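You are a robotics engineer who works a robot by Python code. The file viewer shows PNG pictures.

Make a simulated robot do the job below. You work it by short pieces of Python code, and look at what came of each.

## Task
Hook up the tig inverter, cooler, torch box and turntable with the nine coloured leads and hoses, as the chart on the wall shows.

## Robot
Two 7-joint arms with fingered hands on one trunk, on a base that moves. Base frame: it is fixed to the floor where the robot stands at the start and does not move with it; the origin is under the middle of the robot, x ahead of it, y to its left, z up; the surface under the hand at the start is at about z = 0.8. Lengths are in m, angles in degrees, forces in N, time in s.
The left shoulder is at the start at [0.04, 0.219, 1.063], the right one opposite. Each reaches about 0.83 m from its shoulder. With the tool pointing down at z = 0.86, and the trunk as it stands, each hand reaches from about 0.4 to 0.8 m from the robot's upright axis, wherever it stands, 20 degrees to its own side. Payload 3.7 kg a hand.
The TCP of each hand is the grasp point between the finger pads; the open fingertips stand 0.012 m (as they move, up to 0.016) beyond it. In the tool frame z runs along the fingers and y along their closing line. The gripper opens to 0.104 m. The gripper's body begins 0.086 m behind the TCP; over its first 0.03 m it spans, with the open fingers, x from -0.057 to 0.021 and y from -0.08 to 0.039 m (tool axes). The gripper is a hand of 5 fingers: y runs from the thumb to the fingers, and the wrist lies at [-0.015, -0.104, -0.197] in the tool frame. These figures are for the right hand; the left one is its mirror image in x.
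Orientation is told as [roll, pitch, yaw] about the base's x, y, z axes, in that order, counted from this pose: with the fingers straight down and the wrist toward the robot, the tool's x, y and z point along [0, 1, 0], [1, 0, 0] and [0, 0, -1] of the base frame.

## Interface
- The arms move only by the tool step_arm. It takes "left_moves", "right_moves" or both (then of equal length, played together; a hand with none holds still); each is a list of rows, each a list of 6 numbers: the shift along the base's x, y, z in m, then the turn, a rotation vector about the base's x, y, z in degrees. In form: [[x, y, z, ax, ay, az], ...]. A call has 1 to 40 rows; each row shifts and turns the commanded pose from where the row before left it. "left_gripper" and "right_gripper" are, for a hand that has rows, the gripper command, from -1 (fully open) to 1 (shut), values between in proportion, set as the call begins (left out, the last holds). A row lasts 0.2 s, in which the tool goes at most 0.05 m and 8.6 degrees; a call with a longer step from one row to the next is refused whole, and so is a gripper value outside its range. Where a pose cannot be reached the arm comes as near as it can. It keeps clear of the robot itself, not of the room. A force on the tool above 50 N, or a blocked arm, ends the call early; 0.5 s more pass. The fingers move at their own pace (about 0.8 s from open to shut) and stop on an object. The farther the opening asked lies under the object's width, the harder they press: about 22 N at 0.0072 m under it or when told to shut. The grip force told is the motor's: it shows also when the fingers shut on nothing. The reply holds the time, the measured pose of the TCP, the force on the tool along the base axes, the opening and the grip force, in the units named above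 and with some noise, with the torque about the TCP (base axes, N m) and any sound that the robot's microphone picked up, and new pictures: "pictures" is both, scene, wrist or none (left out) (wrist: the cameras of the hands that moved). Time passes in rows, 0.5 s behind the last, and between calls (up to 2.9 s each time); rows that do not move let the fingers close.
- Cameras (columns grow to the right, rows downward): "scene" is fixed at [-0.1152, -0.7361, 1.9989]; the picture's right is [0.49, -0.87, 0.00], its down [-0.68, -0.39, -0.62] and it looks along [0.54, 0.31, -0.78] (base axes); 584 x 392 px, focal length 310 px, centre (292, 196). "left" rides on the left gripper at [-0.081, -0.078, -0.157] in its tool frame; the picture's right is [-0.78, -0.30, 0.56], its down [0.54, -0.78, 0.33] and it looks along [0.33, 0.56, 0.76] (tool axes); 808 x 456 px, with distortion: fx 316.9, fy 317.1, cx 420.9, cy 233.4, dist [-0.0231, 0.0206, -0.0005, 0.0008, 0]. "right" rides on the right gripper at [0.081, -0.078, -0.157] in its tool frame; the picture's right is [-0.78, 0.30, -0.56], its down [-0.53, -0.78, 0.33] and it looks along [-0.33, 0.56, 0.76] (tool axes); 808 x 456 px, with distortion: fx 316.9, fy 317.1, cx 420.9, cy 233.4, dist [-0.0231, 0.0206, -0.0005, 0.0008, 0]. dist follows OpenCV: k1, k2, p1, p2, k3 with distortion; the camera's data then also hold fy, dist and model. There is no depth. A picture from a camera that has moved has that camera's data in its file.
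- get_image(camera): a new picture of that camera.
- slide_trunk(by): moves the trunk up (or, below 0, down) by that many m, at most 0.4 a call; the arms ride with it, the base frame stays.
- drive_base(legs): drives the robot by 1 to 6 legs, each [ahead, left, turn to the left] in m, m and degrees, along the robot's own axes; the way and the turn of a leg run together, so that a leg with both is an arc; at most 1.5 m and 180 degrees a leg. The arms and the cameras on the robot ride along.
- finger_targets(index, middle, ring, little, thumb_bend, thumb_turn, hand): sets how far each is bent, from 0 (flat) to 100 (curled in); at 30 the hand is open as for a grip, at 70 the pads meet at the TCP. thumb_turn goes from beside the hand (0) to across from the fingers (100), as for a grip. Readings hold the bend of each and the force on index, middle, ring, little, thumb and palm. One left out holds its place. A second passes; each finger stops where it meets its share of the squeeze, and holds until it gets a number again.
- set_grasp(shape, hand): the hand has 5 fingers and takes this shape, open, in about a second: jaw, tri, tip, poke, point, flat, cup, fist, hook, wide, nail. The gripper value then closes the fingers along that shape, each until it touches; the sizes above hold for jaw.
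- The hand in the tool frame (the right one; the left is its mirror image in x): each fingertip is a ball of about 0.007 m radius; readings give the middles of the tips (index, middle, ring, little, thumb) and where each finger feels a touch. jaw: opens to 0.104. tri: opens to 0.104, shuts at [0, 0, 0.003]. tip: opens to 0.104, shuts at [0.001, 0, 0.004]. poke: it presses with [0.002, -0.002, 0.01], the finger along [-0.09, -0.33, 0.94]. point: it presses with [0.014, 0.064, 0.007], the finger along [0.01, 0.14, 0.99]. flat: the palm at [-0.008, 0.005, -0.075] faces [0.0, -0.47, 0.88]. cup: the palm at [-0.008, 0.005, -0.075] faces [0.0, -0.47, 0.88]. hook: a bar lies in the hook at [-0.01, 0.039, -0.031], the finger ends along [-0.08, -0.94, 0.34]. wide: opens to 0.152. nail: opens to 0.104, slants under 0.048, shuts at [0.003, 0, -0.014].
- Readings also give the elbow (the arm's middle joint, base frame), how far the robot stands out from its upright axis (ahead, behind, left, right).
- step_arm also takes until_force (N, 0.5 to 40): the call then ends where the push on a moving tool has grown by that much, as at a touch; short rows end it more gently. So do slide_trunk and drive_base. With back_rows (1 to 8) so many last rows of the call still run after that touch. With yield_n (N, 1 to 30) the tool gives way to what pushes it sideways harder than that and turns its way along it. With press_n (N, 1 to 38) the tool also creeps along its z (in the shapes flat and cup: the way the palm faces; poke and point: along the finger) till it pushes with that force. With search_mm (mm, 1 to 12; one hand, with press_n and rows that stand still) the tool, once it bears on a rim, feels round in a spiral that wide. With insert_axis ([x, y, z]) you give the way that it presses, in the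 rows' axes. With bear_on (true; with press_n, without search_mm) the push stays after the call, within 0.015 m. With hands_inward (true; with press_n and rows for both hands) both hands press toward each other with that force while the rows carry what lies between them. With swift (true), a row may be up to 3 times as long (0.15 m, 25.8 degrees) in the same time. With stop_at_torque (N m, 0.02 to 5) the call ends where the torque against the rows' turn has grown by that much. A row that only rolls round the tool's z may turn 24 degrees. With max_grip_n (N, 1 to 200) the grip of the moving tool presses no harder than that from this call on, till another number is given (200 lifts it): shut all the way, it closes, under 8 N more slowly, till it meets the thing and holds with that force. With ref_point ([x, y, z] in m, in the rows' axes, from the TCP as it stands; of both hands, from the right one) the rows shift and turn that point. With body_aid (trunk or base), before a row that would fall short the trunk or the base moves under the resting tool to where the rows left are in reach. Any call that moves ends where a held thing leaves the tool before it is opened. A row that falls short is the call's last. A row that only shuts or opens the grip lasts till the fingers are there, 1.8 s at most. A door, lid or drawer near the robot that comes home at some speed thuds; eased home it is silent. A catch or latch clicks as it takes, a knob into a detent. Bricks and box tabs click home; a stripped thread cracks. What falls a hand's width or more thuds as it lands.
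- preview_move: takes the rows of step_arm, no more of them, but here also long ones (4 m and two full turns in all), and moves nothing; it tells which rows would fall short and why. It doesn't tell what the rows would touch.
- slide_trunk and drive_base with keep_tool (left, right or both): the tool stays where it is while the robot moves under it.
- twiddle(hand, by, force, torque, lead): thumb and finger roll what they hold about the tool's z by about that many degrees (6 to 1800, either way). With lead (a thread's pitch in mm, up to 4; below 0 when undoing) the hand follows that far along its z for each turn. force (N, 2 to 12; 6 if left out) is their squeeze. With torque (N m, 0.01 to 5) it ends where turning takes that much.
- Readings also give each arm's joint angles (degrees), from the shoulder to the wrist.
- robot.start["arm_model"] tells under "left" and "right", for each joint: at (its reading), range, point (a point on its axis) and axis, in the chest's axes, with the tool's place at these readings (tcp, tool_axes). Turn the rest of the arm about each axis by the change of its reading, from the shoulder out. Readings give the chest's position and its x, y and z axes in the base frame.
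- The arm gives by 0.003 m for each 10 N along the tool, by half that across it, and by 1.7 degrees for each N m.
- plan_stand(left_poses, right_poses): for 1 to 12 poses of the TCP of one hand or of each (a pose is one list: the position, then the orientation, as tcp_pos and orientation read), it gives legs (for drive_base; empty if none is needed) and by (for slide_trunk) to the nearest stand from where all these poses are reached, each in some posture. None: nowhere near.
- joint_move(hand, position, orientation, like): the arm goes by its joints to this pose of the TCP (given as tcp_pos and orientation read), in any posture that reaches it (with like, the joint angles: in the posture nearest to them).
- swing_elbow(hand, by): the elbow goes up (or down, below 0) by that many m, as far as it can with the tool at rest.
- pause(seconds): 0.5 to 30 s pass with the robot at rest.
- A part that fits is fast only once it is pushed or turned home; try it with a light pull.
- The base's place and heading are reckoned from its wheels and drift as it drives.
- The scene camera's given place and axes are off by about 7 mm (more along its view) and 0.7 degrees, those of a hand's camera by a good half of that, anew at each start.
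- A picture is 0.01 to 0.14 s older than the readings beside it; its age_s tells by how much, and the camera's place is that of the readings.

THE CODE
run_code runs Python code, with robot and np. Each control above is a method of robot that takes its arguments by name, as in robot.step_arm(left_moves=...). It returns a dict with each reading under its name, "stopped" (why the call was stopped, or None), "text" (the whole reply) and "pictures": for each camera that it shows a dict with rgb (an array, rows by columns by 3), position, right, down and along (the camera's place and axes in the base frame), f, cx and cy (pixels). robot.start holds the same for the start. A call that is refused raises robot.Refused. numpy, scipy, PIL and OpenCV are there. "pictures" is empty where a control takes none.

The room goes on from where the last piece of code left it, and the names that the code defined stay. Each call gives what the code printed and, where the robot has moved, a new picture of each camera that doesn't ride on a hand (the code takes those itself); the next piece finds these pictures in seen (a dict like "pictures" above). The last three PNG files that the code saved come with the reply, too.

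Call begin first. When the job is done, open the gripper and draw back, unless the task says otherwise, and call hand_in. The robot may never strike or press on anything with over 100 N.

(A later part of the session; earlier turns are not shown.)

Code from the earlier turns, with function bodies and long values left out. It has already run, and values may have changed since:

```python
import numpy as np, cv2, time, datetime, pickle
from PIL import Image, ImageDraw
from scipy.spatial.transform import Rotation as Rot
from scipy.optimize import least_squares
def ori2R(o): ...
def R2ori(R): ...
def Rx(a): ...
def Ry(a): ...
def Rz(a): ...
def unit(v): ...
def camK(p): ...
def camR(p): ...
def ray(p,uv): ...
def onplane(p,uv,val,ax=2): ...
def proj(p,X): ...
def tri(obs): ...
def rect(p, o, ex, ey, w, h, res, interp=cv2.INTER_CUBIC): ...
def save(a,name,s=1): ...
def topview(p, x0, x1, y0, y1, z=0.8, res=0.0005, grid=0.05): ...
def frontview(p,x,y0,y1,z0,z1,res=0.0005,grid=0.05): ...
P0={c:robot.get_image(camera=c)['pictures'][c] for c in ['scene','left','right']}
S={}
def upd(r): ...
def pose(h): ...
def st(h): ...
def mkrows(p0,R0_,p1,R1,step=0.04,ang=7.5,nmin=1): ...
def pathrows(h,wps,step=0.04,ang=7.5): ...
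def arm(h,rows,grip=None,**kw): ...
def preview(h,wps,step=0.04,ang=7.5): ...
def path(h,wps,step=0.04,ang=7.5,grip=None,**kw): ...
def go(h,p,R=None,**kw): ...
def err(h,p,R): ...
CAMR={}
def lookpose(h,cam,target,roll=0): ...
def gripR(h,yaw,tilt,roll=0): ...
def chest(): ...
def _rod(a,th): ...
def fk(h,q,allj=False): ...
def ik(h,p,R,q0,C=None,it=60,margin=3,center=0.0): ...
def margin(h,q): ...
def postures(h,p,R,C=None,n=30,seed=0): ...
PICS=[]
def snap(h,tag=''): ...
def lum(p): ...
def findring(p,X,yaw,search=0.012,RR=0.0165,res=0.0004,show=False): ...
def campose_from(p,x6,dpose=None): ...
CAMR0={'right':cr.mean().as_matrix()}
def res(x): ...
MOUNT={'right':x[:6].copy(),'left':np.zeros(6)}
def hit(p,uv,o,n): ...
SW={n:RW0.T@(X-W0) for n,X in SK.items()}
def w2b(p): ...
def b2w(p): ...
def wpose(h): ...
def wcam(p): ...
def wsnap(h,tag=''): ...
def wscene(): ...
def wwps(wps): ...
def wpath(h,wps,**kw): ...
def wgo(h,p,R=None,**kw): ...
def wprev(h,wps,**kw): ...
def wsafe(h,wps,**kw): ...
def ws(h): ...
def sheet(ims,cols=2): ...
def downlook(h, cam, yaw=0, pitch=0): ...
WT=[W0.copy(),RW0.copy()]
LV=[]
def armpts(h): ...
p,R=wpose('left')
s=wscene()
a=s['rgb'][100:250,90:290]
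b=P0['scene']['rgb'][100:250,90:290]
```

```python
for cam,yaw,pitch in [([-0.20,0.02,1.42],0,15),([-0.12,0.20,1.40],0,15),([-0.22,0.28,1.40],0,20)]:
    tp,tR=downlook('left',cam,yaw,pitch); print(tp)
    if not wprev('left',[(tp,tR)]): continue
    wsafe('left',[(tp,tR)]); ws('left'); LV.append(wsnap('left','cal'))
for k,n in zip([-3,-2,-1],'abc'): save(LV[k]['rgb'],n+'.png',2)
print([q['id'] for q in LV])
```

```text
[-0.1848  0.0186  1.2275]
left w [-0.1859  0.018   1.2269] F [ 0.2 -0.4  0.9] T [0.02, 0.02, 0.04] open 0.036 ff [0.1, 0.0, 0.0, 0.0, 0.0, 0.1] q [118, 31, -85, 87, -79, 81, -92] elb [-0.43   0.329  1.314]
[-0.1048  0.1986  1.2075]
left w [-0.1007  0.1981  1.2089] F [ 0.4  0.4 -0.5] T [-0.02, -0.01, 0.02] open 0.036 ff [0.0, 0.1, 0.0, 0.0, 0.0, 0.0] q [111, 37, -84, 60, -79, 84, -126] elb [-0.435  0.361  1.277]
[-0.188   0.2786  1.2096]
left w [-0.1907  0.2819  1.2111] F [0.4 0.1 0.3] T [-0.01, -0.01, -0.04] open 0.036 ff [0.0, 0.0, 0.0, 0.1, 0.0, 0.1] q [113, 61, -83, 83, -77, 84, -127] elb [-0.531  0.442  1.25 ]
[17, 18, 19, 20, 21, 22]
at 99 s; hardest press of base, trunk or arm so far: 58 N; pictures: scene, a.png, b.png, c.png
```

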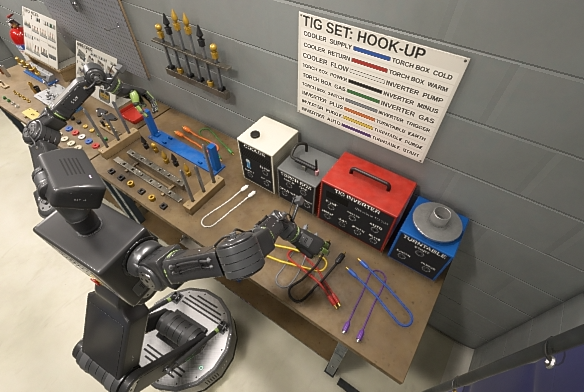

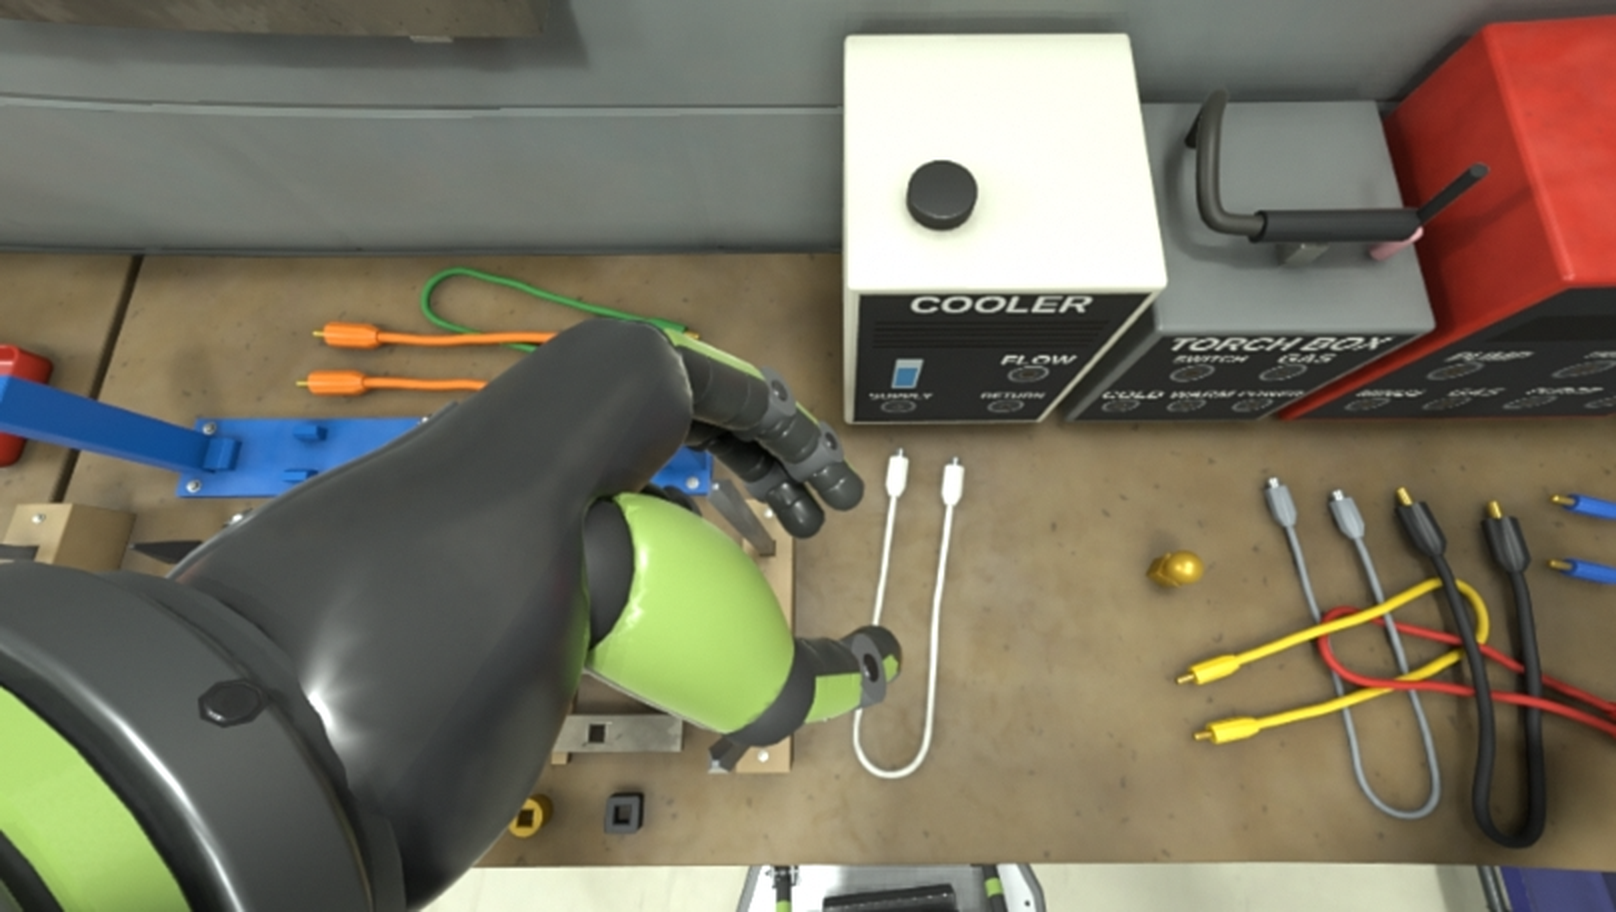

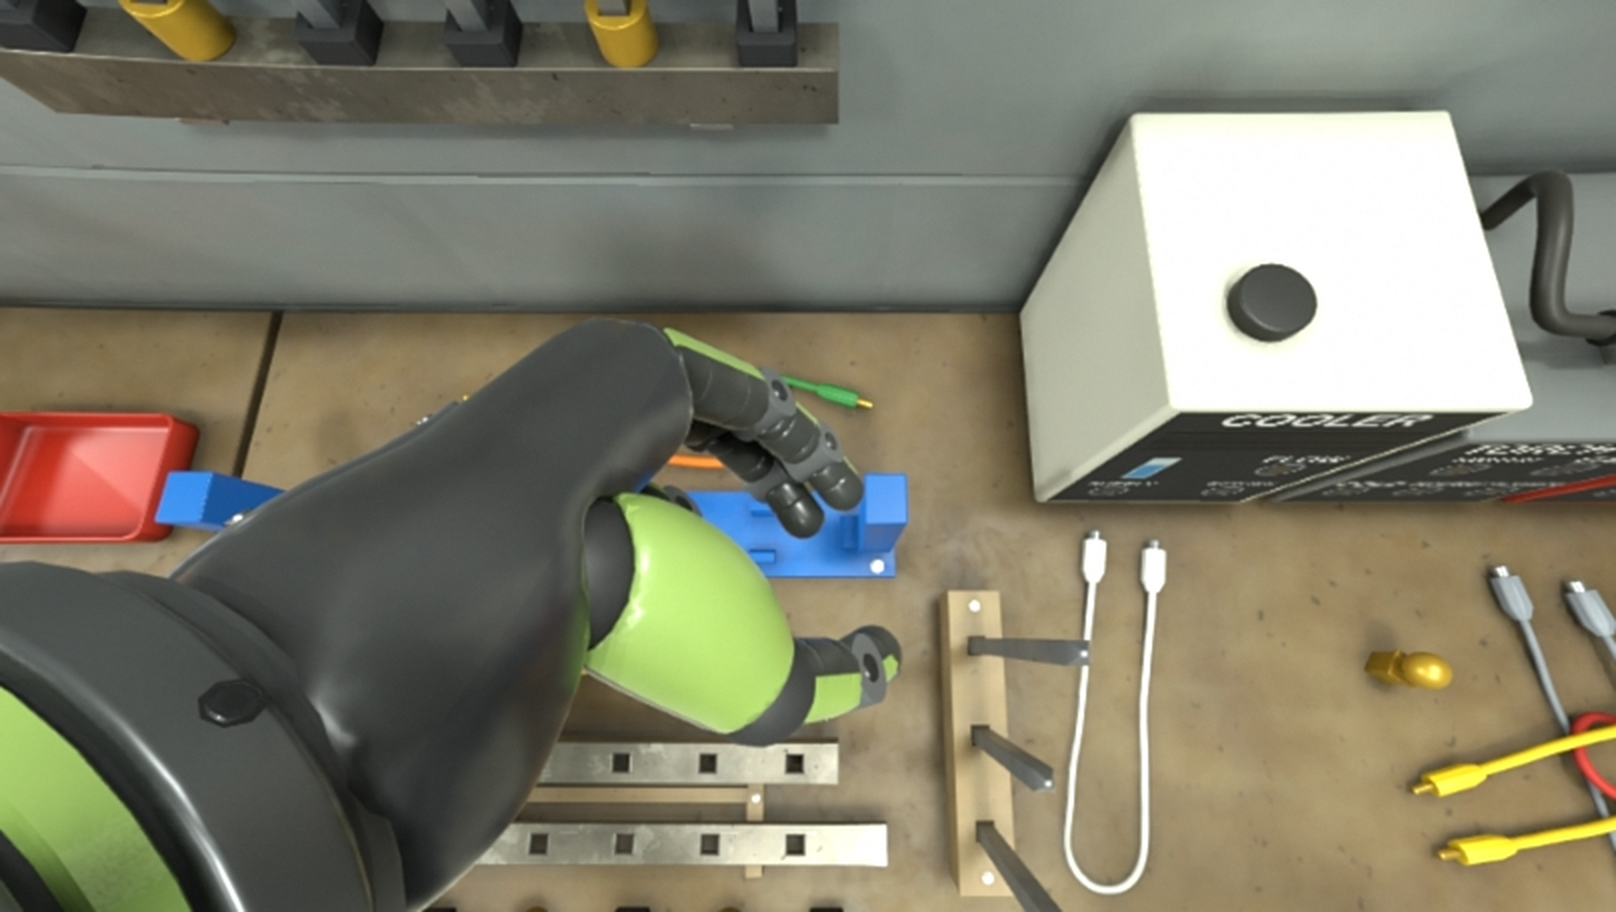

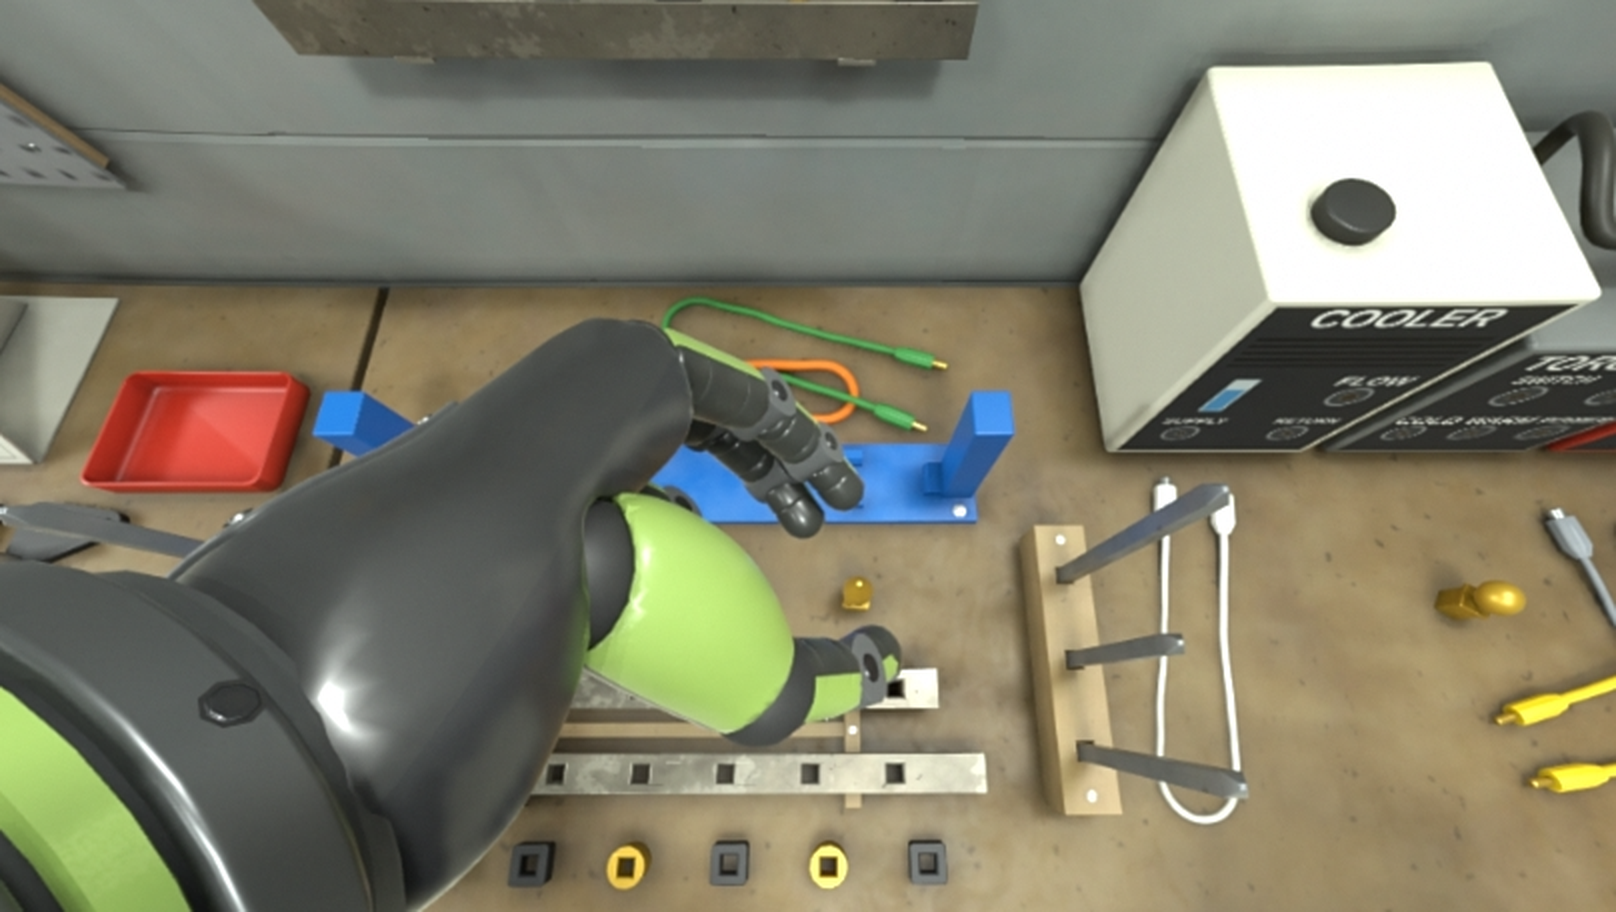

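```python
def ringobs(q,names=None,search=0.012,thr=0.8,maxd=0.55,mincs=0.22):
    out=[]
    for n,X in SW.items():
        if names and n not in names: continue
        v=X-q['position']; dist=np.linalg.norm(v); cs=v[0]/dist
        if dist>maxd or cs<mincs: continue
        f=findring(q,X,0,search=search)
        if f and f['sc']>thr: out.append((n,f['uv'],f['sc'],f['X']-X))
    return out
LO=[]
for q in LV:
    o=ringobs(q,maxd=0.7,thr=0.7); print(q['id'],[(n,round(s,2),(d*1000).round(1)[1:].tolist()) for n,uv,s,d in o]); LO+=[(q['id'],n,uv) for n,uv,s,d in o]
lid=sorted(set(o[0] for o in LO))
def resl(x):
    D=x[6:].reshape(-1,6); cams={i:campose_from(PICS[i],x[:6],D[k]) for k,i in enumerate(lid)}
    r=[(proj(cams[i],w2b(SW[n]))-uv)/0.15 for i,n,uv in LO]
    return np.r_[np.ravel(r),(D[:,:3]/0.0005).ravel(),(D[:,3:]/np.radians(0.08)).ravel(),x[:3]/0.005,x[3:6]/np.radians(0.6)]
sol=least_squares(resl,np.zeros(6+6*len(lid)),loss='soft_l1',x_scale=0.001); xl=sol.x
print(np.sqrt(np.mean(resl(xl)[:2*len(LO)]**2))*0.15,xl[:3],np.degrees(xl[3:6])); print(xl[6:].reshape(-1,6)*1000)
MOUNT['left']=xl[:6].copy()
LV=[wcam(PICS[q['id']]) for q in LV]
a,b,c=LV[-3:]
def T(*obs): 
    X,e=tri([(p,np.array(uv)/2) for p,uv in obs]); return X.round(3),np.abs(e).max()
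print('rod far top',T((b,(1086,652)),(c,(1222,492))))
print('rod mid top',T((b,(1048,781)),(c,(1180,643))))
print('rod near top',T((a,(716,765)),(c,(1240,787))))
print('rod near base',T((b,(985,828)),(c,(1083,748))))
print('blue post R top',T((b,(886,488)),(c,(993,412))))
print('blue post L top',T((b,(185,497)),(c,(337,413))))
print('blue plate corner',T((b,(895,576)),(c,(976,523))))
print('cooler FL top',T((a,(847,290)),(b,(1170,410)),(c,(1268,303))))
print('cooler FR top',T((a,(1166,287)),(b,(1531,405)),(c,(1599,298))))
print('cooler BL top',T((a,(846,36)),(b,(1132,114)),(c,(1209,68))))
print('cap',T((a,(942,190)),(b,(1275,298)),(c,(1358,208))))
print('finial ball',T((a,(1184,567)),(b,(1427,670)),(c,(1500,598))))
print('shelf corner',T((b,(838,69)),(c,(977,3))),T((b,(838,123)),(c,(968,59))))
print('wall',onplane(b,(400,155),0.8),onplane(c,(400,143),0.8))
print('green tip',T((b,(872,405)),(c,(947,367))),onplane(c,(927/2,429/2),0.808))
print('orange',onplane(a,(313/2,333/2),0.812),onplane(a,(297/2,383/2),0.812))
print('block',[onplane(c,np.array(uv)/2,0.84).round(3) for uv in [(1035,526),(1083,526),(1063,813),(1121,813)]])
v=[wcam(PICS[i]) for i in (1,4,5,6)]
print('inv top L',onplane(v[0],(10,63),0,0),'R',onplane(v[0],(481,70),0,0),'turn',onplane(v[0],(505,150),0,0),onplane(v[0],(728,145),0,0))
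print('torch',onplane(v[2],(198,166),0,0),onplane(v[2],(447,153),0,0))
print('torch cap',tri([(v[1],(230,14)),(v[2],(386,46)),(v[3],(555,40))]),'cup',tri([(v[1],(261,125)),(v[2],(398,140))]))
print('handle',tri([(v[0],(210,17)),(v[1],(410,22))]),tri([(v[0],(375,18)),(v[1],(546,27))]))
print('tt tube',tri([(v[0],(585,46)),(wcam(PICS[2]),(335,80))]))
```

```text
17 [('WARM', 0.8, [9.5, 12.2]), ('TGAS', 0.83, [10.0, 11.3]), ('RETURN', 0.87, [6.6, 11.6]), ('POWER', 0.76, [10.6, 12.6]), ('COLD', 0.84, [8.3, 12.1]), ('SWITCH', 0.85, [8.7, 10.9])]
18 [('PUMP', 0.9, [10.2, 9.1]), ('WARM', 0.91, [7.2, 10.2]), ('FLOW', 0.9, [4.7, 8.7]), ('MINUS', 0.86, [10.2, 10.6]), ('TGAS', 0.93, [7.7, 9.1]), ('IGAS', 0.86, [11.9, 10.7]), ('RETURN', 0.94, [4.8, 9.8]), ('POWER', 0.9, [8.2, 10.4]), ('TRIGGER', 0.88, [12.3, 9.3]), ('COLD', 0.92, [6.2, 10.1]), ('SWITCH', 0.94, [6.5, 9.0])]
19 [('PUMP', 0.75, [9.9, 12.6]), ('WARM', 0.79, [6.8, 12.6]), ('FLOW', 0.83, [4.8, 10.2]), ('TGAS', 0.82, [7.5, 11.9]), ('RETURN', 0.87, [4.8, 11.1]), ('COLD', 0.81, [6.2, 12.0]), ('SWITCH', 0.85, [6.4, 11.4]), ('SUPPLY', 0.89, [4.3, 10.2])]
20 []
21 []
22 []
0.05390498103386309 [ 0.0018 -0.0037  0.0063] [-0.0425  0.2417  0.0834]
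[[ 0.0259 -0.5577  0.1211 -0.4728 -0.2972 -0.3493]
 [-0.4986  0.3185  0.0308 -0.0596  0.6347  0.614 ]
 [ 0.2889  0.011  -0.2231  0.3444 -0.3055 -0.2255]]
rod far top (array([-0.128,  0.079,  1.082]), np.float64(0.5))
rod mid top (array([-0.199,  0.081,  1.016]), np.float64(0.2))
rod near top (array([-0.271,  0.084,  1.053]), np.float64(0.5))
rod near base (array([-0.268,  0.082,  0.842]), np.float64(0.5))
blue post R top (array([-0.02 ,  0.162,  0.951]), np.float64(1.1))
blue post L top (array([-0.029,  0.653,  0.966]), np.float64(0.6))
blue plate corner (array([-0.067,  0.145,  0.793]), np.float64(0.1))
cooler FL top (array([0.001, 0.012, 1.064]), np.float64(0.3))
cooler FR top (array([ 0.003, -0.187,  1.064]), np.float64(0.8))
cooler BL top (array([0.199, 0.011, 1.067]), np.float64(0.2))
cap (array([ 0.061, -0.048,  1.079]), np.float64(0.6))
finial ball (array([-0.149, -0.29 ,  0.847]), np.float64(0.4))
shelf corner (array([0.155, 0.198, 1.141]), np.float64(0.3)) (array([0.151, 0.198, 1.11 ]), np.float64(0.1))
wall [0.2069 0.2391 0.8   ] [0.2044 0.322  0.8   ]
green tip (array([0.099, 0.165, 0.805]), np.float64(0.2)) [0.0267 0.1899 0.808 ]
orange [0.1045 0.5707 0.812 ] [0.0482 0.5753 0.812 ]
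block [array([-0.083,  0.102,  0.84 ]), array([-0.083,  0.058,  0.84 ]), array([-0.315,  0.104,  0.84 ]), array([-0.315,  0.059,  0.84 ])]
inv top L [ 0.     -0.4338  1.0682] R [ 0.     -0.745   1.0664] turn [ 0.     -0.7711  1.0071] [ 0.     -0.9663  1.0077]
torch [ 0.     -0.2115  1.008 ] [ 0.     -0.405   1.0073]
torch cap (array([ 0.0593, -0.365 ,  1.0939]), [array([ 0.1, -0. ]), array([-0.2, -0.5]), array([-0. ,  0.5])]) cup (array([ 0.0525, -0.3727,  1.013 ]), [array([0. , 1.3]), array([ 0.1, -1.1])])
handle (array([ 0.1073, -0.5143,  1.1029]), [array([0.3, 0.6]), array([-0.1, -0.5])]) (array([ 0.1085, -0.6646,  1.1039]), [array([-0. , -0.1]), array([-0. ,  0.1])])
tt tube (array([ 0.0882, -0.8657,  1.0814]), [array([-0.1, -0.4]), array([0.2, 0.4])])
at 99 s; hardest press of base, trunk or arm so far: 58 N; pictures: none, as the robot has not moved
```

```python
lib7=r'''
BOX=dict(table=[-0.395,0.205,-1.02,2.5,0.74,0.80],wall=[0.205,0.5,-2,3,0,3],chart=[0.195,0.3,-0.8,-0.15,1.15,1.65],
 cooler=[0,0.2,-0.187,0.012,0.8,1.068],cap=[0.04,0.085,-0.07,-0.025,1.06,1.085],torch=[0,0.2,-0.405,-0.21,0.8,1.008],
 torchtop=[0.035,0.17,-0.385,-0.22,1.0,1.10],inv=[0,0.2,-0.745,-0.432,0.8,1.068],handle=[0.095,0.12,-0.68,-0.50,1.06,1.112],
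 turn=[0,0.2,-0.967,-0.771,0.8,1.008],platter=[0.01,0.19,-0.96,-0.78,1.0,1.04],tube=[0.06,0.13,-0.90,-0.835,1.0,1.085],
 block=[-0.317,-0.082,0.057,0.105,0.8,0.842],rod1=[-0.137,-0.119,0.071,0.089,0.8,1.09],rod2=[-0.208,-0.19,0.072,0.09,0.8,1.025],rod3=[-0.28,-0.262,0.074,0.092,0.8,1.062],
 postR=[-0.04,0.0,0.145,0.18,0.8,0.965],postL=[-0.045,-0.005,0.635,0.67,0.8,0.975],plate=[-0.068,0.012,0.14,0.68,0.8,0.812],
 shelf=[0.148,0.21,0.195,0.65,1.105,1.55],parts=[-0.38,-0.085,0.13,0.70,0.8,0.90],rodsL=[-0.32,-0.08,0.70,0.80,0.8,1.10],
 finial=[-0.165,-0.133,-0.306,-0.274,0.8,0.865],screen=[-2,0.2,-1.5,-1.2,0,2])
def boxd(P,b):
    b=np.array(b).reshape(3,2); d=np.maximum(b[:,0]-P,P-b[:,1])
    return np.linalg.norm(np.maximum(d,0),axis=1)+np.minimum(d.max(1),0)
HS=[('wrist',[-0.015,-0.104,-0.197],0.06),('neck',[-0.015,-0.07,-0.15],0.045),('neck',[-0.017,-0.045,-0.118],0.04),('palm',[-0.017,-0.015,-0.088],0.04),('knuck',[0.005,0.022,-0.06],0.019),('knuck',[-0.02,0.022,-0.06],0.019),('knuck',[-0.04,0.02,-0.06],0.019),('curl',[-0.027,0.008,-0.04],0.011),('curl',[-0.04,0.005,-0.05],0.011),('thumb',[0.003,-0.035,-0.05],0.018),('cam',[0.087,-0.086,-0.170],0.024),('stalk',[0.05,-0.08,-0.16],0.012)]
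def handspheres(h,p,R):
    m=np.array([1 if h=='right' else -1,1,1])
    return [(n,p+R@(np.array(c)*m),r) for n,c,r in HS]
def armspheres(pts):
    o=[('upper',pts[1]+(pts[3]-pts[1])*t,0.065) for t in np.linspace(0.1,1,7)]
    o+=[('fore',pts[3]+(pts[5]-pts[3])*t,0.055) for t in np.linspace(0.1,0.95,9)]
    return o
def clear(sph,skip=()):
    P=np.array([s[1] for s in sph]); r=np.array([s[2] for s in sph]); best=(9,'','')
    for n,b in BOX.items():
        if n in skip: continue
        d=boxd(P,b)-r; i=d.argmin()
        if d[i]<best[0]: best=(round(float(d[i]),3),sph[i][0],n)
    return best
def wchest():
    c,Rc=chest(); return b2w(c),WT[1].T@Rc
def armpts(h):
    c,Rc=wchest(); t,Rt,pts,axs=fk(h,S[h+'_joint angles'],True); return pts@Rc.T+c
def check(h,wps,q=None,C=None,start=None,verbose=True):
    p,R=start or wpose(h); q=np.array(S[h+'_joint angles'] if q is None else q); C=C or wchest()
    bh=ba=bt=(9,'',''); worst=0; mm=999
    for p1,R1 in wps:
        p1=p if p1 is None else np.array(p1,float); R1=R if R1 is None else R1
        rv=Rot.from_matrix(R1@R.T).as_rotvec(); n=int(max(1,np.ceil(np.linalg.norm(p1-p)/0.02),np.ceil(np.linalg.norm(rv)/0.1)))
        for k in range(1,n+1):
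            pp=p+(p1-p)*k/n; RR=Rot.from_rotvec(rv*k/n).as_matrix()@R
            q,e,pts=ik(h,pp,RR,q,C,it=20,margin=1); worst=max(worst,e); mm=min(mm,margin(h,q))
            bh=min(bh,clear(handspheres(h,pp,RR))); ba=min(ba,clear(armspheres(pts)))
            bt=min(bt,clear([('tcp',pp+RR@[0,0,0.003],0.008)]))
        p,R=p1,R1
    if verbose: print('check',h,'hand',bh,'arm',ba,'tip',bt,'ikerr %.3f margin %d'%(worst,mm),np.round(q).astype(int).tolist())
    return dict(hand=bh,arm=ba,tip=bt,err=worst,margin=mm,q=q)
def wsafe(h,wps,hc=0.008,ac=0.03,tc=0.01,quiet=True,**kw):
    c=check(h,wps,verbose=not quiet)
    if c['hand'][0]<hc or c['arm'][0]<ac or c['tip'][0]<tc: raise RuntimeError('too close: %s'%c)
    if not wprev(h,wps,**{k:v for k,v in kw.items() if k in('step','ang')}): raise RuntimeError('not in reach')
    r=wpath(h,wps,**kw)
    if r.get('stopped'): raise RuntimeError('stopped: '+str(r['stopped']))
    return r
def basew():
    b=S['robot x, y, heading']; p=b2w([b[0],b[1],0]); return p[0],p[1],b[2]-np.degrees(np.arctan2(WT[1][1,0],WT[1][0,0]))
def driveto(u,v,hd=0,**kw):
    u0,v0,h0=basew(); d=np.array([u-u0,v-v0,0]); dh=hd-h0
    d=Rz(-(h0+dh/2))@d
    r=upd(robot.drive_base(legs=[[float(d[0]),float(d[1]),float(dh)]],**kw)); print('base',np.round(basew(),3)); return r
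def reloc(qs,search=0.02,thr=0.85,apply=True,names=None,yawsd=1.0):
    ob=[(q,n,uv) for q in qs for n,uv,s,d in ringobs(q,names=names,search=search,thr=thr)]
    if len(ob)<2: print('reloc: too few rings',len(ob)); return None
    c=np.mean([SW[n] for q,n,uv in ob],0)*[1,1,0]
    def Tf(x,X): return Rz(x[2])@(X-c)+c+[x[0],x[1],x[3]]
    def f(x): return np.r_[np.ravel([(proj(q,Tf(x,SW[n]))-uv)/0.3 for q,n,uv in ob]),x[0]/0.02,x[1]/0.02,x[2]/yawsd,x[3]/0.002]
    s=least_squares(f,np.zeros(4),loss='soft_l1',x_scale=[1e-3,1e-3,0.1,1e-3]); x=s.x
    print('reloc n=%d rms %.2f px  du %.1f dv %.1f mm yaw %.2f dz %.1f'%(len(ob),0.3*np.sqrt(np.mean(f(x)[:-4]**2)),x[0]*1e3,x[1]*1e3,x[2],x[3]*1e3),sorted(set(o[1] for o in ob)))
    if apply:
        o=w2b(Tf(x,np.zeros(3))); WT[1]=WT[1]@Rz(x[2]); WT[0]=o
    return x
def renew(q):
    PICS[q['id']]['WT']=(WT[0].copy(),WT[1].copy()); return wcam(PICS[q['id']])
'''
open('lib7.py','w').write(lib7); exec(lib7)
print(basew())
wsafe('left',[([-0.30,0.20,1.28],None)],quiet=False)
wsafe('right',[([-0.25,-0.45,1.08],gripR('right',20,30))],quiet=False)
r=driveto(-0.69,-0.22,0); print(r['text'][:300])
ws('left'); ws('right')
```

```text
(np.float64(-0.6829969352903993), np.float64(-0.05865526244476061), np.float64(5.075339888050169))
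check left hand (0.265, 'knuck', 'rod1') arm (0.302, 'upper', 'rodsL') tip (0.223, 'tcp', 'rod1') ikerr 0.000 margin 21 [125, 62, -77, 102, -71, 94, -105]
check right hand (0.226, 'knuck', 'inv') arm (0.307, 'fore', 'inv') tip (0.202, 'tcp', 'table') ikerr 0.000 margin 8 [5, 136, -17, 135, 62, -50, 149]
base [-0.696 -0.222 -0.025]
clock: 104.2
left_tcp_pos: [0.4035, 0.0215, 1.2782]
left_orientation: [-31.1, 14.8, 7.6]
left_ft_force: [0.0, 1.0, 0.5]
left_ft_torque: [0.02, -0.01, 0.0]
left_opening: 0.036
left_finger_force: 0.0
left_shape: tri
left_bend: [56.0, 56.0, 95.0, 96.0, 56.0, 100.0]
left_finger forces: [0.1, 0.1, 0.0, 0
left w [-0.2855 -0.0033  1.2782] F [-0.1  1.   0.5] T [0.02, -0.01, 0.0] open 0.036 ff [0.1, 0.1, 0.0, 0.0, 0.1, 0.0] q [125, 63, -77, 103, -71, 93, -105] elb [-0.521  0.266  1.276]
right w [-0.295  -0.6561  1.0821] F [0.1 0.1 0.1] T [0.01, 0.03, 0.02] open 0.0369 ff [0.0, 0.0, 0.0, 0.0, 0.0, 0.0] q [9, 130, -16, 135, 64, -57, 143] elb [-0.666 -0.694  1.378]
at 104 s; hardest press of base, trunk or arm so far: 58 N; pictures: scene
```

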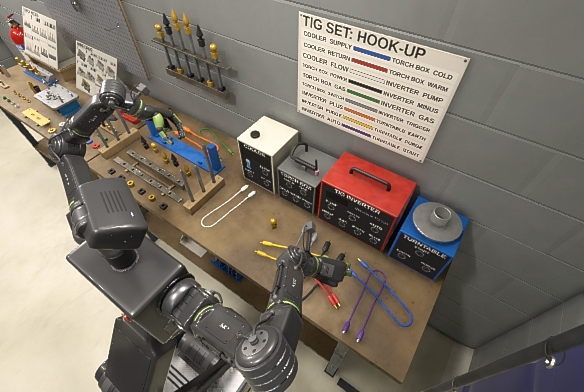

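```python
wsafe('right',[([-0.16,-0.60,1.04],gripR('right',0,30))],quiet=False)
upd(robot.swing_elbow(hand='right',by=-0.2)); ws('right')
tp,tR=lookpose('left',[-0.22,-0.12,1.24],[-0.16,-0.52,1.14],0); print(tp)
wsafe('left',[(tp,tR)],quiet=False); ws('left')
qr=wsnap('right'); ql=wsnap('left')
reloc([qr],apply=False); reloc([ql],apply=False); reloc([qr,ql]); qr=renew(qr); ql=renew(ql)
def drawhand(q,h,p,R,s=2):
    im=Image.fromarray(q['rgb']).resize((q['rgb'].shape[1]*s,q['rgb'].shape[0]*s),Image.LANCZOS); d=ImageDraw.Draw(im)
    for n,c,r in handspheres(h,p,R)+[('tip',p+R@t,0.007) for t in np.array(S[h+'_fingertips'])]:
        uv=(proj(q,c)+0.5)*s; rr=r/np.linalg.norm(c-q['position'])*q['f']*s
        d.ellipse([uv[0]-rr,uv[1]-rr,uv[0]+rr,uv[1]+rr],outline=(0,255,255))
    return im
save(drawhand(ql,'right',*qr['wtcp']),'a.png'); save(drawhand(qr,'right',*qr['wtcp']),'b.png')
```

```text
check right hand (0.165, 'thumb', 'inv') arm (0.261, 'fore', 'inv') tip (0.15, 'tcp', 'inv') ikerr 0.000 margin 2 [-39, 145, 20, 110, 74, -66, 165]
right w [-0.1604 -0.5973  1.0391] F [-1.4 -0.1 -0.4] T [0.03, -0.01, 0.01] open 0.0369 ff [0.0, 0.0, 0.0, 0.0, 0.0, 0.0] q [-65, 124, 62, 110, 57, -94, 152] elb [-0.476 -0.697  1.253]
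[-0.1953 -0.2942  1.1603]
check left hand (0.113, 'wrist', 'rod1') arm (-0.001, 'fore', 'rod3') tip (0.22, 'tcp', 'rod3') ikerr 0.205 margin 1 [42, 12, -22, 81, -79, 72, -171]
Traceback (most recent call last):
  File "code20", line 5, in <module>
    wsafe('left',[(tp,tR)],quiet=False); ws('left')
    ~~~~~^^^^^^^^^^^^^^^^^^^^^^^^^^^^^^
RuntimeError: too close: {'hand': (0.113, 'wrist', 'rod1'), 'arm': (-0.001, 'fore', 'rod3'), 'tip': (0.22, 'tcp', 'rod3'), 'err': np.float64(0.20546651227149237), 'margin': 1.0, 'q': array([  42.1438,   11.5215,  -22.2558,   81.3506,  -78.7544,   72.0461, -171.    ])}
at 107 s; hardest press of base, trunk or arm so far: 58 N; pictures: scene
```

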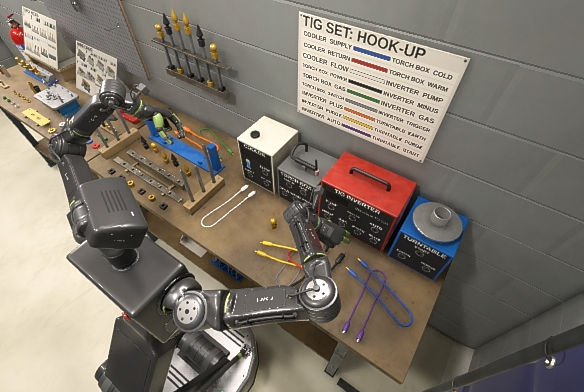

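```python
lib8=r'''
def bestlook(h,cam,target,rolls=range(-90,91,15),via=()):
    best=None
    for ro in rolls:
        tp,tR=lookpose(h,np.array(cam,float),target,ro); c=check(h,list(via)+[(tp,tR)],verbose=False)
        if c['err']>0.002 or c['hand'][0]<0.015 or c['arm'][0]<0.04: continue
        sc=min(margin(h,c['q']),35)+min(c['margin'],15)+100*min(c['arm'][0],0.1)-abs(ro)*0.03
        if best is None or sc>best[0]: best=(sc,ro,tp,tR,c)
    if best is None: raise RuntimeError('no view')
    return best[2],best[3]
def jmove(h,p,R,like):
    return upd(robot.joint_move(hand=h,position=[float(a) for a in w2b(p)],orientation=[float(a) for a in R2ori(WT[1]@R)],like=[float(a) for a in like]))
def wpostures(h,p,R,C=None,n=20,show=5):
    o=postures(h,p,R,C or wchest(),n=n)
    for q,pts in o[:show]: print('   ',np.round(q).astype(int).tolist(),round(margin(h,q)),'elb',pts[3].round(2),clear(armspheres(pts)))
    return o
'''
open('lib8.py','w').write(lib8); exec(lib8)
ws('right')
o=wpostures('right',[-0.22,-0.58,1.10],gripR('right',0,30))
o=wpostures('right',[-0.03,-0.58,0.86],gripR('right',0,30))
o=wpostures('right',[-0.3,-0.58,0.81],gripR('right',90,30))
o=wpostures('right',[-0.3,-0.58,0.81],gripR('right',-110,30))
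```

```text
right w [-0.1604 -0.5973  1.0391] F [-1.4 -0.1 -0.4] T [0.03, -0.01, 0.01] open 0.0369 ff [0.0, 0.0, 0.0, 0.0, 0.0, 0.0] q [-65, 124, 62, 110, 57, -94, 152] elb [-0.476 -0.697  1.253]
    [-58, 119, 69, 122, 63, -106, 152] 8 elb [-0.51 -0.71  1.26] (0.337, 'fore', 'inv')
    [51, -16, 18, 122, -62, -108, 39] 7 elb [-0.4  -0.36  1.  ] (0.138, 'upper', 'table')
    [51, -16, 18, 122, 119, 109, -141] 6 elb [-0.4  -0.36  1.  ] (0.137, 'upper', 'table')
    [112, 63, -99, 122, -120, 111, -31] 4 elb [-0.5  -0.71  1.24] (0.337, 'fore', 'inv')
    [109, 63, -95, 122, 59, -112, 148] 3 elb [-0.5  -0.72  1.23] (0.336, 'fore', 'inv')
    [42, 7, -4, 65, -30, -80, 99] 30 elb [-0.43 -0.48  0.96] (0.096, 'upper', 'table')
    [81, 34, -105, 66, -137, 74, -31] 27 elb [-0.38 -0.6   1.13] (0.099, 'fore', 'inv')
    [77, 35, -98, 66, 39, -76, 146] 26 elb [-0.39 -0.61  1.12] (0.099, 'fore', 'inv')
    [44, -8, 20, 66, 130, 70, -93] 15 elb [-0.42 -0.41  0.96] (0.101, 'fore', 'inv')
    [94, -20, 134, 66, 7, 18, -66] 3 elb [-0.35 -0.35  1.19] (0.097, 'fore', 'inv')
    [-6, 84, -30, 104, 114, -15, -5] 40 elb [-0.64 -0.76  1.14] (0.128, 'fore', 'table')
    [-18, 49, 14, 104, 79, -53, 3] 40 elb [-0.7  -0.69  0.98] (0.12, 'fore', 'table')
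    [40, 87, -79, 104, 127, -11, -15] 37 elb [-0.63 -0.76  1.15] (0.129, 'fore', 'table')
    [85, 0, 127, 104, -49, -96, -107] 19 elb [-0.34 -0.46  1.14] (0.127, 'fore', 'table')
    [83, 86, -125, 104, -40, 9, 154] 18 elb [-0.62 -0.76  1.16] (0.129, 'fore', 'table')
    [78, 37, -111, 66, -75, 105, 58] 10 elb [-0.4  -0.62  1.12] (0.12, 'fore', 'inv')
    [85, -19, 125, 66, 40, 85, 0] 4 elb [-0.35 -0.36  1.14] (0.118, 'fore', 'inv')
    [70, 38, -96, 66, 95, -112, -121] 3 elb [-0.41 -0.62  1.09] (0.121, 'fore', 'inv')
at 107 s; hardest press of base, trunk or arm so far: 58 N; pictures: none, as the robot has not moved
```

```python
for cz in [1.18,1.23]:
  C=(np.array([-0.72,-0.22,cz]),np.eye(3))
  for P,roll in [([-0.03,-0.55,0.86],0),([-0.03,-0.55,0.86],30),([-0.22,-0.58,1.10],30),([-0.25,-0.58,0.81],0)]:
    print(cz,P,roll); o=wpostures('right',P,gripR('right',0,30,roll),C,n=14,show=3)
```

```text
1.18 [-0.03, -0.55, 0.86] 0
    [81, 26, -107, 54, -133, 71, -33] 31 elb [-0.39 -0.56  1.13] (0.099, 'fore', 'inv')
    [48, 4, -7, 54, -32, -77, 104] 27 elb [-0.43 -0.46  0.98] (0.101, 'fore', 'inv')
    [79, 26, -102, 54, 43, -73, 145] 27 elb [-0.39 -0.56  1.12] (0.099, 'fore', 'inv')
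1.18 [-0.03, -0.55, 0.86] 30
    [76, 36, -88, 53, -115, 59, -49] 49 elb [-0.42 -0.61  1.12] (0.101, 'fore', 'inv')
    [84, 35, -108, 53, 78, -52, 134] 38 elb [-0.41 -0.6   1.15] (0.1, 'fore', 'inv')
    [62, 32, -56, 53, -136, 70, -57] 28 elb [-0.43 -0.59  1.06] (0.101, 'fore', 'inv')
1.18 [-0.22, -0.58, 1.1] 30
    [-22, 125, 22, 108, -83, 62, -37] 22 elb [-0.59 -0.69  1.35] (0.359, 'fore', 'inv')
    [88, 70, -66, 108, 74, -98, 140] 17 elb [-0.55 -0.73  1.19] (0.352, 'fore', 'inv')
    [88, 70, -66, 108, -106, 98, -40] 17 elb [-0.55 -0.73  1.19] (0.352, 'upper', 'table')
1.18 [-0.25, -0.58, 0.81] 0
    [4, 9, 0, 110, -29, -87, 96] 28 elb [-0.64 -0.49  0.87] (0.096, 'fore', 'table')
    [5, 0, 8, 110, 146, 82, -93] 18 elb [-0.63 -0.44  0.87] (0.095, 'fore', 'table')
    [62, 58, -96, 110, -157, 91, -13] 7 elb [-0.52 -0.69  1.09] (0.124, 'fore', 'table')
1.23 [-0.03, -0.55, 0.86] 0
    [75, 22, -108, 46, -135, 66, -32] 29 elb [-0.39 -0.54  1.15] (0.099, 'fore', 'inv')
    [47, 5, -11, 46, -30, -71, 111] 28 elb [-0.43 -0.46  1.03] (0.101, 'fore', 'inv')
    [75, 22, -106, 46, 44, -66, 147] 25 elb [-0.39 -0.54  1.15] (0.099, 'fore', 'inv')
1.23 [-0.03, -0.55, 0.86] 30
    [71, 32, -88, 46, -115, 54, -50] 44 elb [-0.42 -0.59  1.14] (0.1, 'fore', 'inv')
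    [56, 27, -45, 46, 36, -65, 119] 44 elb [-0.43 -0.57  1.08] (0.101, 'fore', 'inv')
    [80, 31, -111, 46, 81, -46, 133] 36 elb [-0.41 -0.59  1.17] (0.1, 'fore', 'inv')
1.23 [-0.22, -0.58, 1.1] 30
    [90, 73, -78, 111, 72, -89, 143] 26 elb [-0.57 -0.73  1.24] (0.354, 'fore', 'inv')
    [-27, 125, 19, 111, -89, 56, -31] 22 elb [-0.58 -0.69  1.39] (0.359, 'fore', 'inv')
    [74, 71, -59, 111, -112, 94, -39] 21 elb [-0.56 -0.73  1.21] (0.353, 'fore', 'inv')
1.23 [-0.25, -0.58, 0.81] 0
    [2, 13, -5, 103, -27, -82, 106] 33 elb [-0.65 -0.51  0.92] (0.111, 'fore', 'table')
    [2, 2, 5, 103, 146, 75, -85] 18 elb [-0.65 -0.45  0.92] (0.108, 'fore', 'table')
    [52, 54, -91, 103, 17, -88, 167] 5 elb [-0.52 -0.68  1.11] (0.125, 'fore', 'table')
at 107 s; hardest press of base, trunk or arm so far: 58 N; pictures: none, as the robot has not moved
```

```python
lib8+=r'''
def jcheck(h,q1):
    q0=np.array(S[h+'_joint angles']); c,Rc=wchest(); b=(9,'',''); T=[]
    for t in np.linspace(0,1,25):
        tcp,Rt,pts,_=fk(h,q0+(np.array(q1)-q0)*t,True); tcp=Rc@tcp+c; T.append(tcp)
        b=min(b,clear(handspheres(h,tcp,Rc@Rt)+armspheres(pts@Rc.T+c)+[('tcp',tcp,0.03)]))
    T=np.array(T); print('jcheck',b,T.min(0).round(2),T.max(0).round(2)); return b
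def jsafe(h,p,R,like,cl=0.06):
    q,e,_=ik(h,p,R,like,wchest()); print(np.round(q),round(e,4))
    if e>0.002 or jcheck(h,q)[0]<cl: raise RuntimeError('joint path bad')
    r=jmove(h,p,R,q); ws(h); return r
'''
open('lib8.py','w').write(lib8); exec(lib8)
wsafe('right',[([-0.24,-0.60,1.10],gripR('right',0,30,30))],quiet=False); ws('right')
jsafe('right',[-0.24,-0.60,1.10],gripR('right',0,30,30),[60,50,-45,108,40,-90,125])
wsafe('right',[([-0.14,-0.58,1.0],gripR('right',0,30,0))],quiet=False); ws('right')
tp,tR=bestlook('left',[-0.24,-0.10,1.26],[-0.16,-0.50,1.10]); print(tp)
wsafe('left',[(tp,tR)],quiet=False); ws('left')
qr=wsnap('right'); ql=wsnap('left')
reloc([qr],apply=False); reloc([ql],apply=False); reloc([qr,ql]); qr=renew(qr); ql=renew(ql)
def drawhand(q,h,p,R,s=2):
    im=Image.fromarray(q['rgb']).resize((q['rgb'].shape[1]*s,q['rgb'].shape[0]*s),Image.LANCZOS); d=ImageDraw.Draw(im)
    for n,c,r in handspheres(h,p,R)+[('tip',p+R@t,0.007) for t in np.array(S[h+'_fingertips'])]:
        uv=(proj(q,c)+0.5)*s; rr=r/np.linalg.norm(c-q['position'])*q['f']*s
        if uv[0]>-5000: d.ellipse([uv[0]-rr,uv[1]-rr,uv[0]+rr,uv[1]+rr],outline=(0,255,255))
    return im
save(drawhand(ql,'right',*qr['wtcp']),'a.png'); save(drawhand(qr,'right',*qr['wtcp']),'b.png')
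```

```text
check right hand (0.18, 'thumb', 'inv') arm (0.278, 'fore', 'inv') tip (0.164, 'tcp', 'inv') ikerr 0.000 margin 3 [-54, 101, 73, 117, 82, -90, 142]
right w [-0.2393 -0.5993  1.0998] F [ 0.3 -0.2  0.4] T [-0.01, -0.01, -0.01] open 0.0369 ff [0.0, 0.1, 0.1, 0.0, 0.1, 0.1] q [-44, 102, 61, 117, 83, -88, 144] elb [-0.591 -0.752  1.233]
[  57.   71.  -27.  117.   70. -109.  137.] 0.0001
jcheck (0.212, 'tcp', 'inv') [-0.28 -0.67  1.08] [-0.24 -0.6   1.11]
right w [-0.2395 -0.6     1.1   ] F [-0.1 -0.8 -1.6] T [-0.01, -0.02, -0.03] open 0.0369 ff [0.0, 0.0, 0.0, 0.0, 0.0, 0.0] q [56, 70, -26, 117, 70, -111, 138] elb [-0.548 -0.74   1.132]
check right hand (0.144, 'thumb', 'inv') arm (0.222, 'fore', 'inv') tip (0.131, 'tcp', 'inv') ikerr 0.000 margin 2 [61, 49, -55, 105, 26, -112, 132]
right w [-0.1415 -0.58    1.    ] F [ 0.  -0.3 -0.5] T [0.0, -0.03, 0.0] open 0.0369 ff [0.0, 0.1, 0.1, 0.1, 0.0, 0.0] q [64, 50, -59, 106, 29, -111, 134] elb [-0.456 -0.679  1.095]
[-0.2395 -0.2773  1.1835]
check left hand (0.111, 'wrist', 'rod3') arm (0.06, 'fore', 'rod3') tip (0.221, 'tcp', 'rod3') ikerr 0.000 margin 26 [79, 44, -79, 112, -71, 10, -96]
left w [-0.2378 -0.2751  1.1823] F [0.2 0.1 0.5] T [-0.01, 0.01, 0.02] open 0.036 ff [0.0, 0.0, 0.1, 0.1, 0.0, 0.0] q [80, 45, -80, 113, -69, 10, -98] elb [-0.417  0.204  1.142]
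reloc n=7 rms 0.11 px  du 0.1 dv -2.4 mm yaw -0.12 dz -0.0 ['AUTO', 'IGAS', 'IPURGE', 'MINUS', 'PLUS', 'PUMP', 'TRIGGER']
reloc n=5 rms 0.03 px  du -0.3 dv -3.0 mm yaw -0.12 dz 0.8 ['COLD', 'POWER', 'SWITCH', 'TGAS', 'WARM']
reloc n=12 rms 0.33 px  du -0.6 dv -2.5 mm yaw 0.05 dz 1.3 ['AUTO', 'COLD', 'IGAS', 'IPURGE', 'MINUS', 'PLUS', 'POWER', 'PUMP', 'SWITCH', 'TGAS', 'TRIGGER', 'WARM']
at 117 s; hardest press of base, trunk or arm so far: 58 N; pictures: scene, a.png, b.png
```

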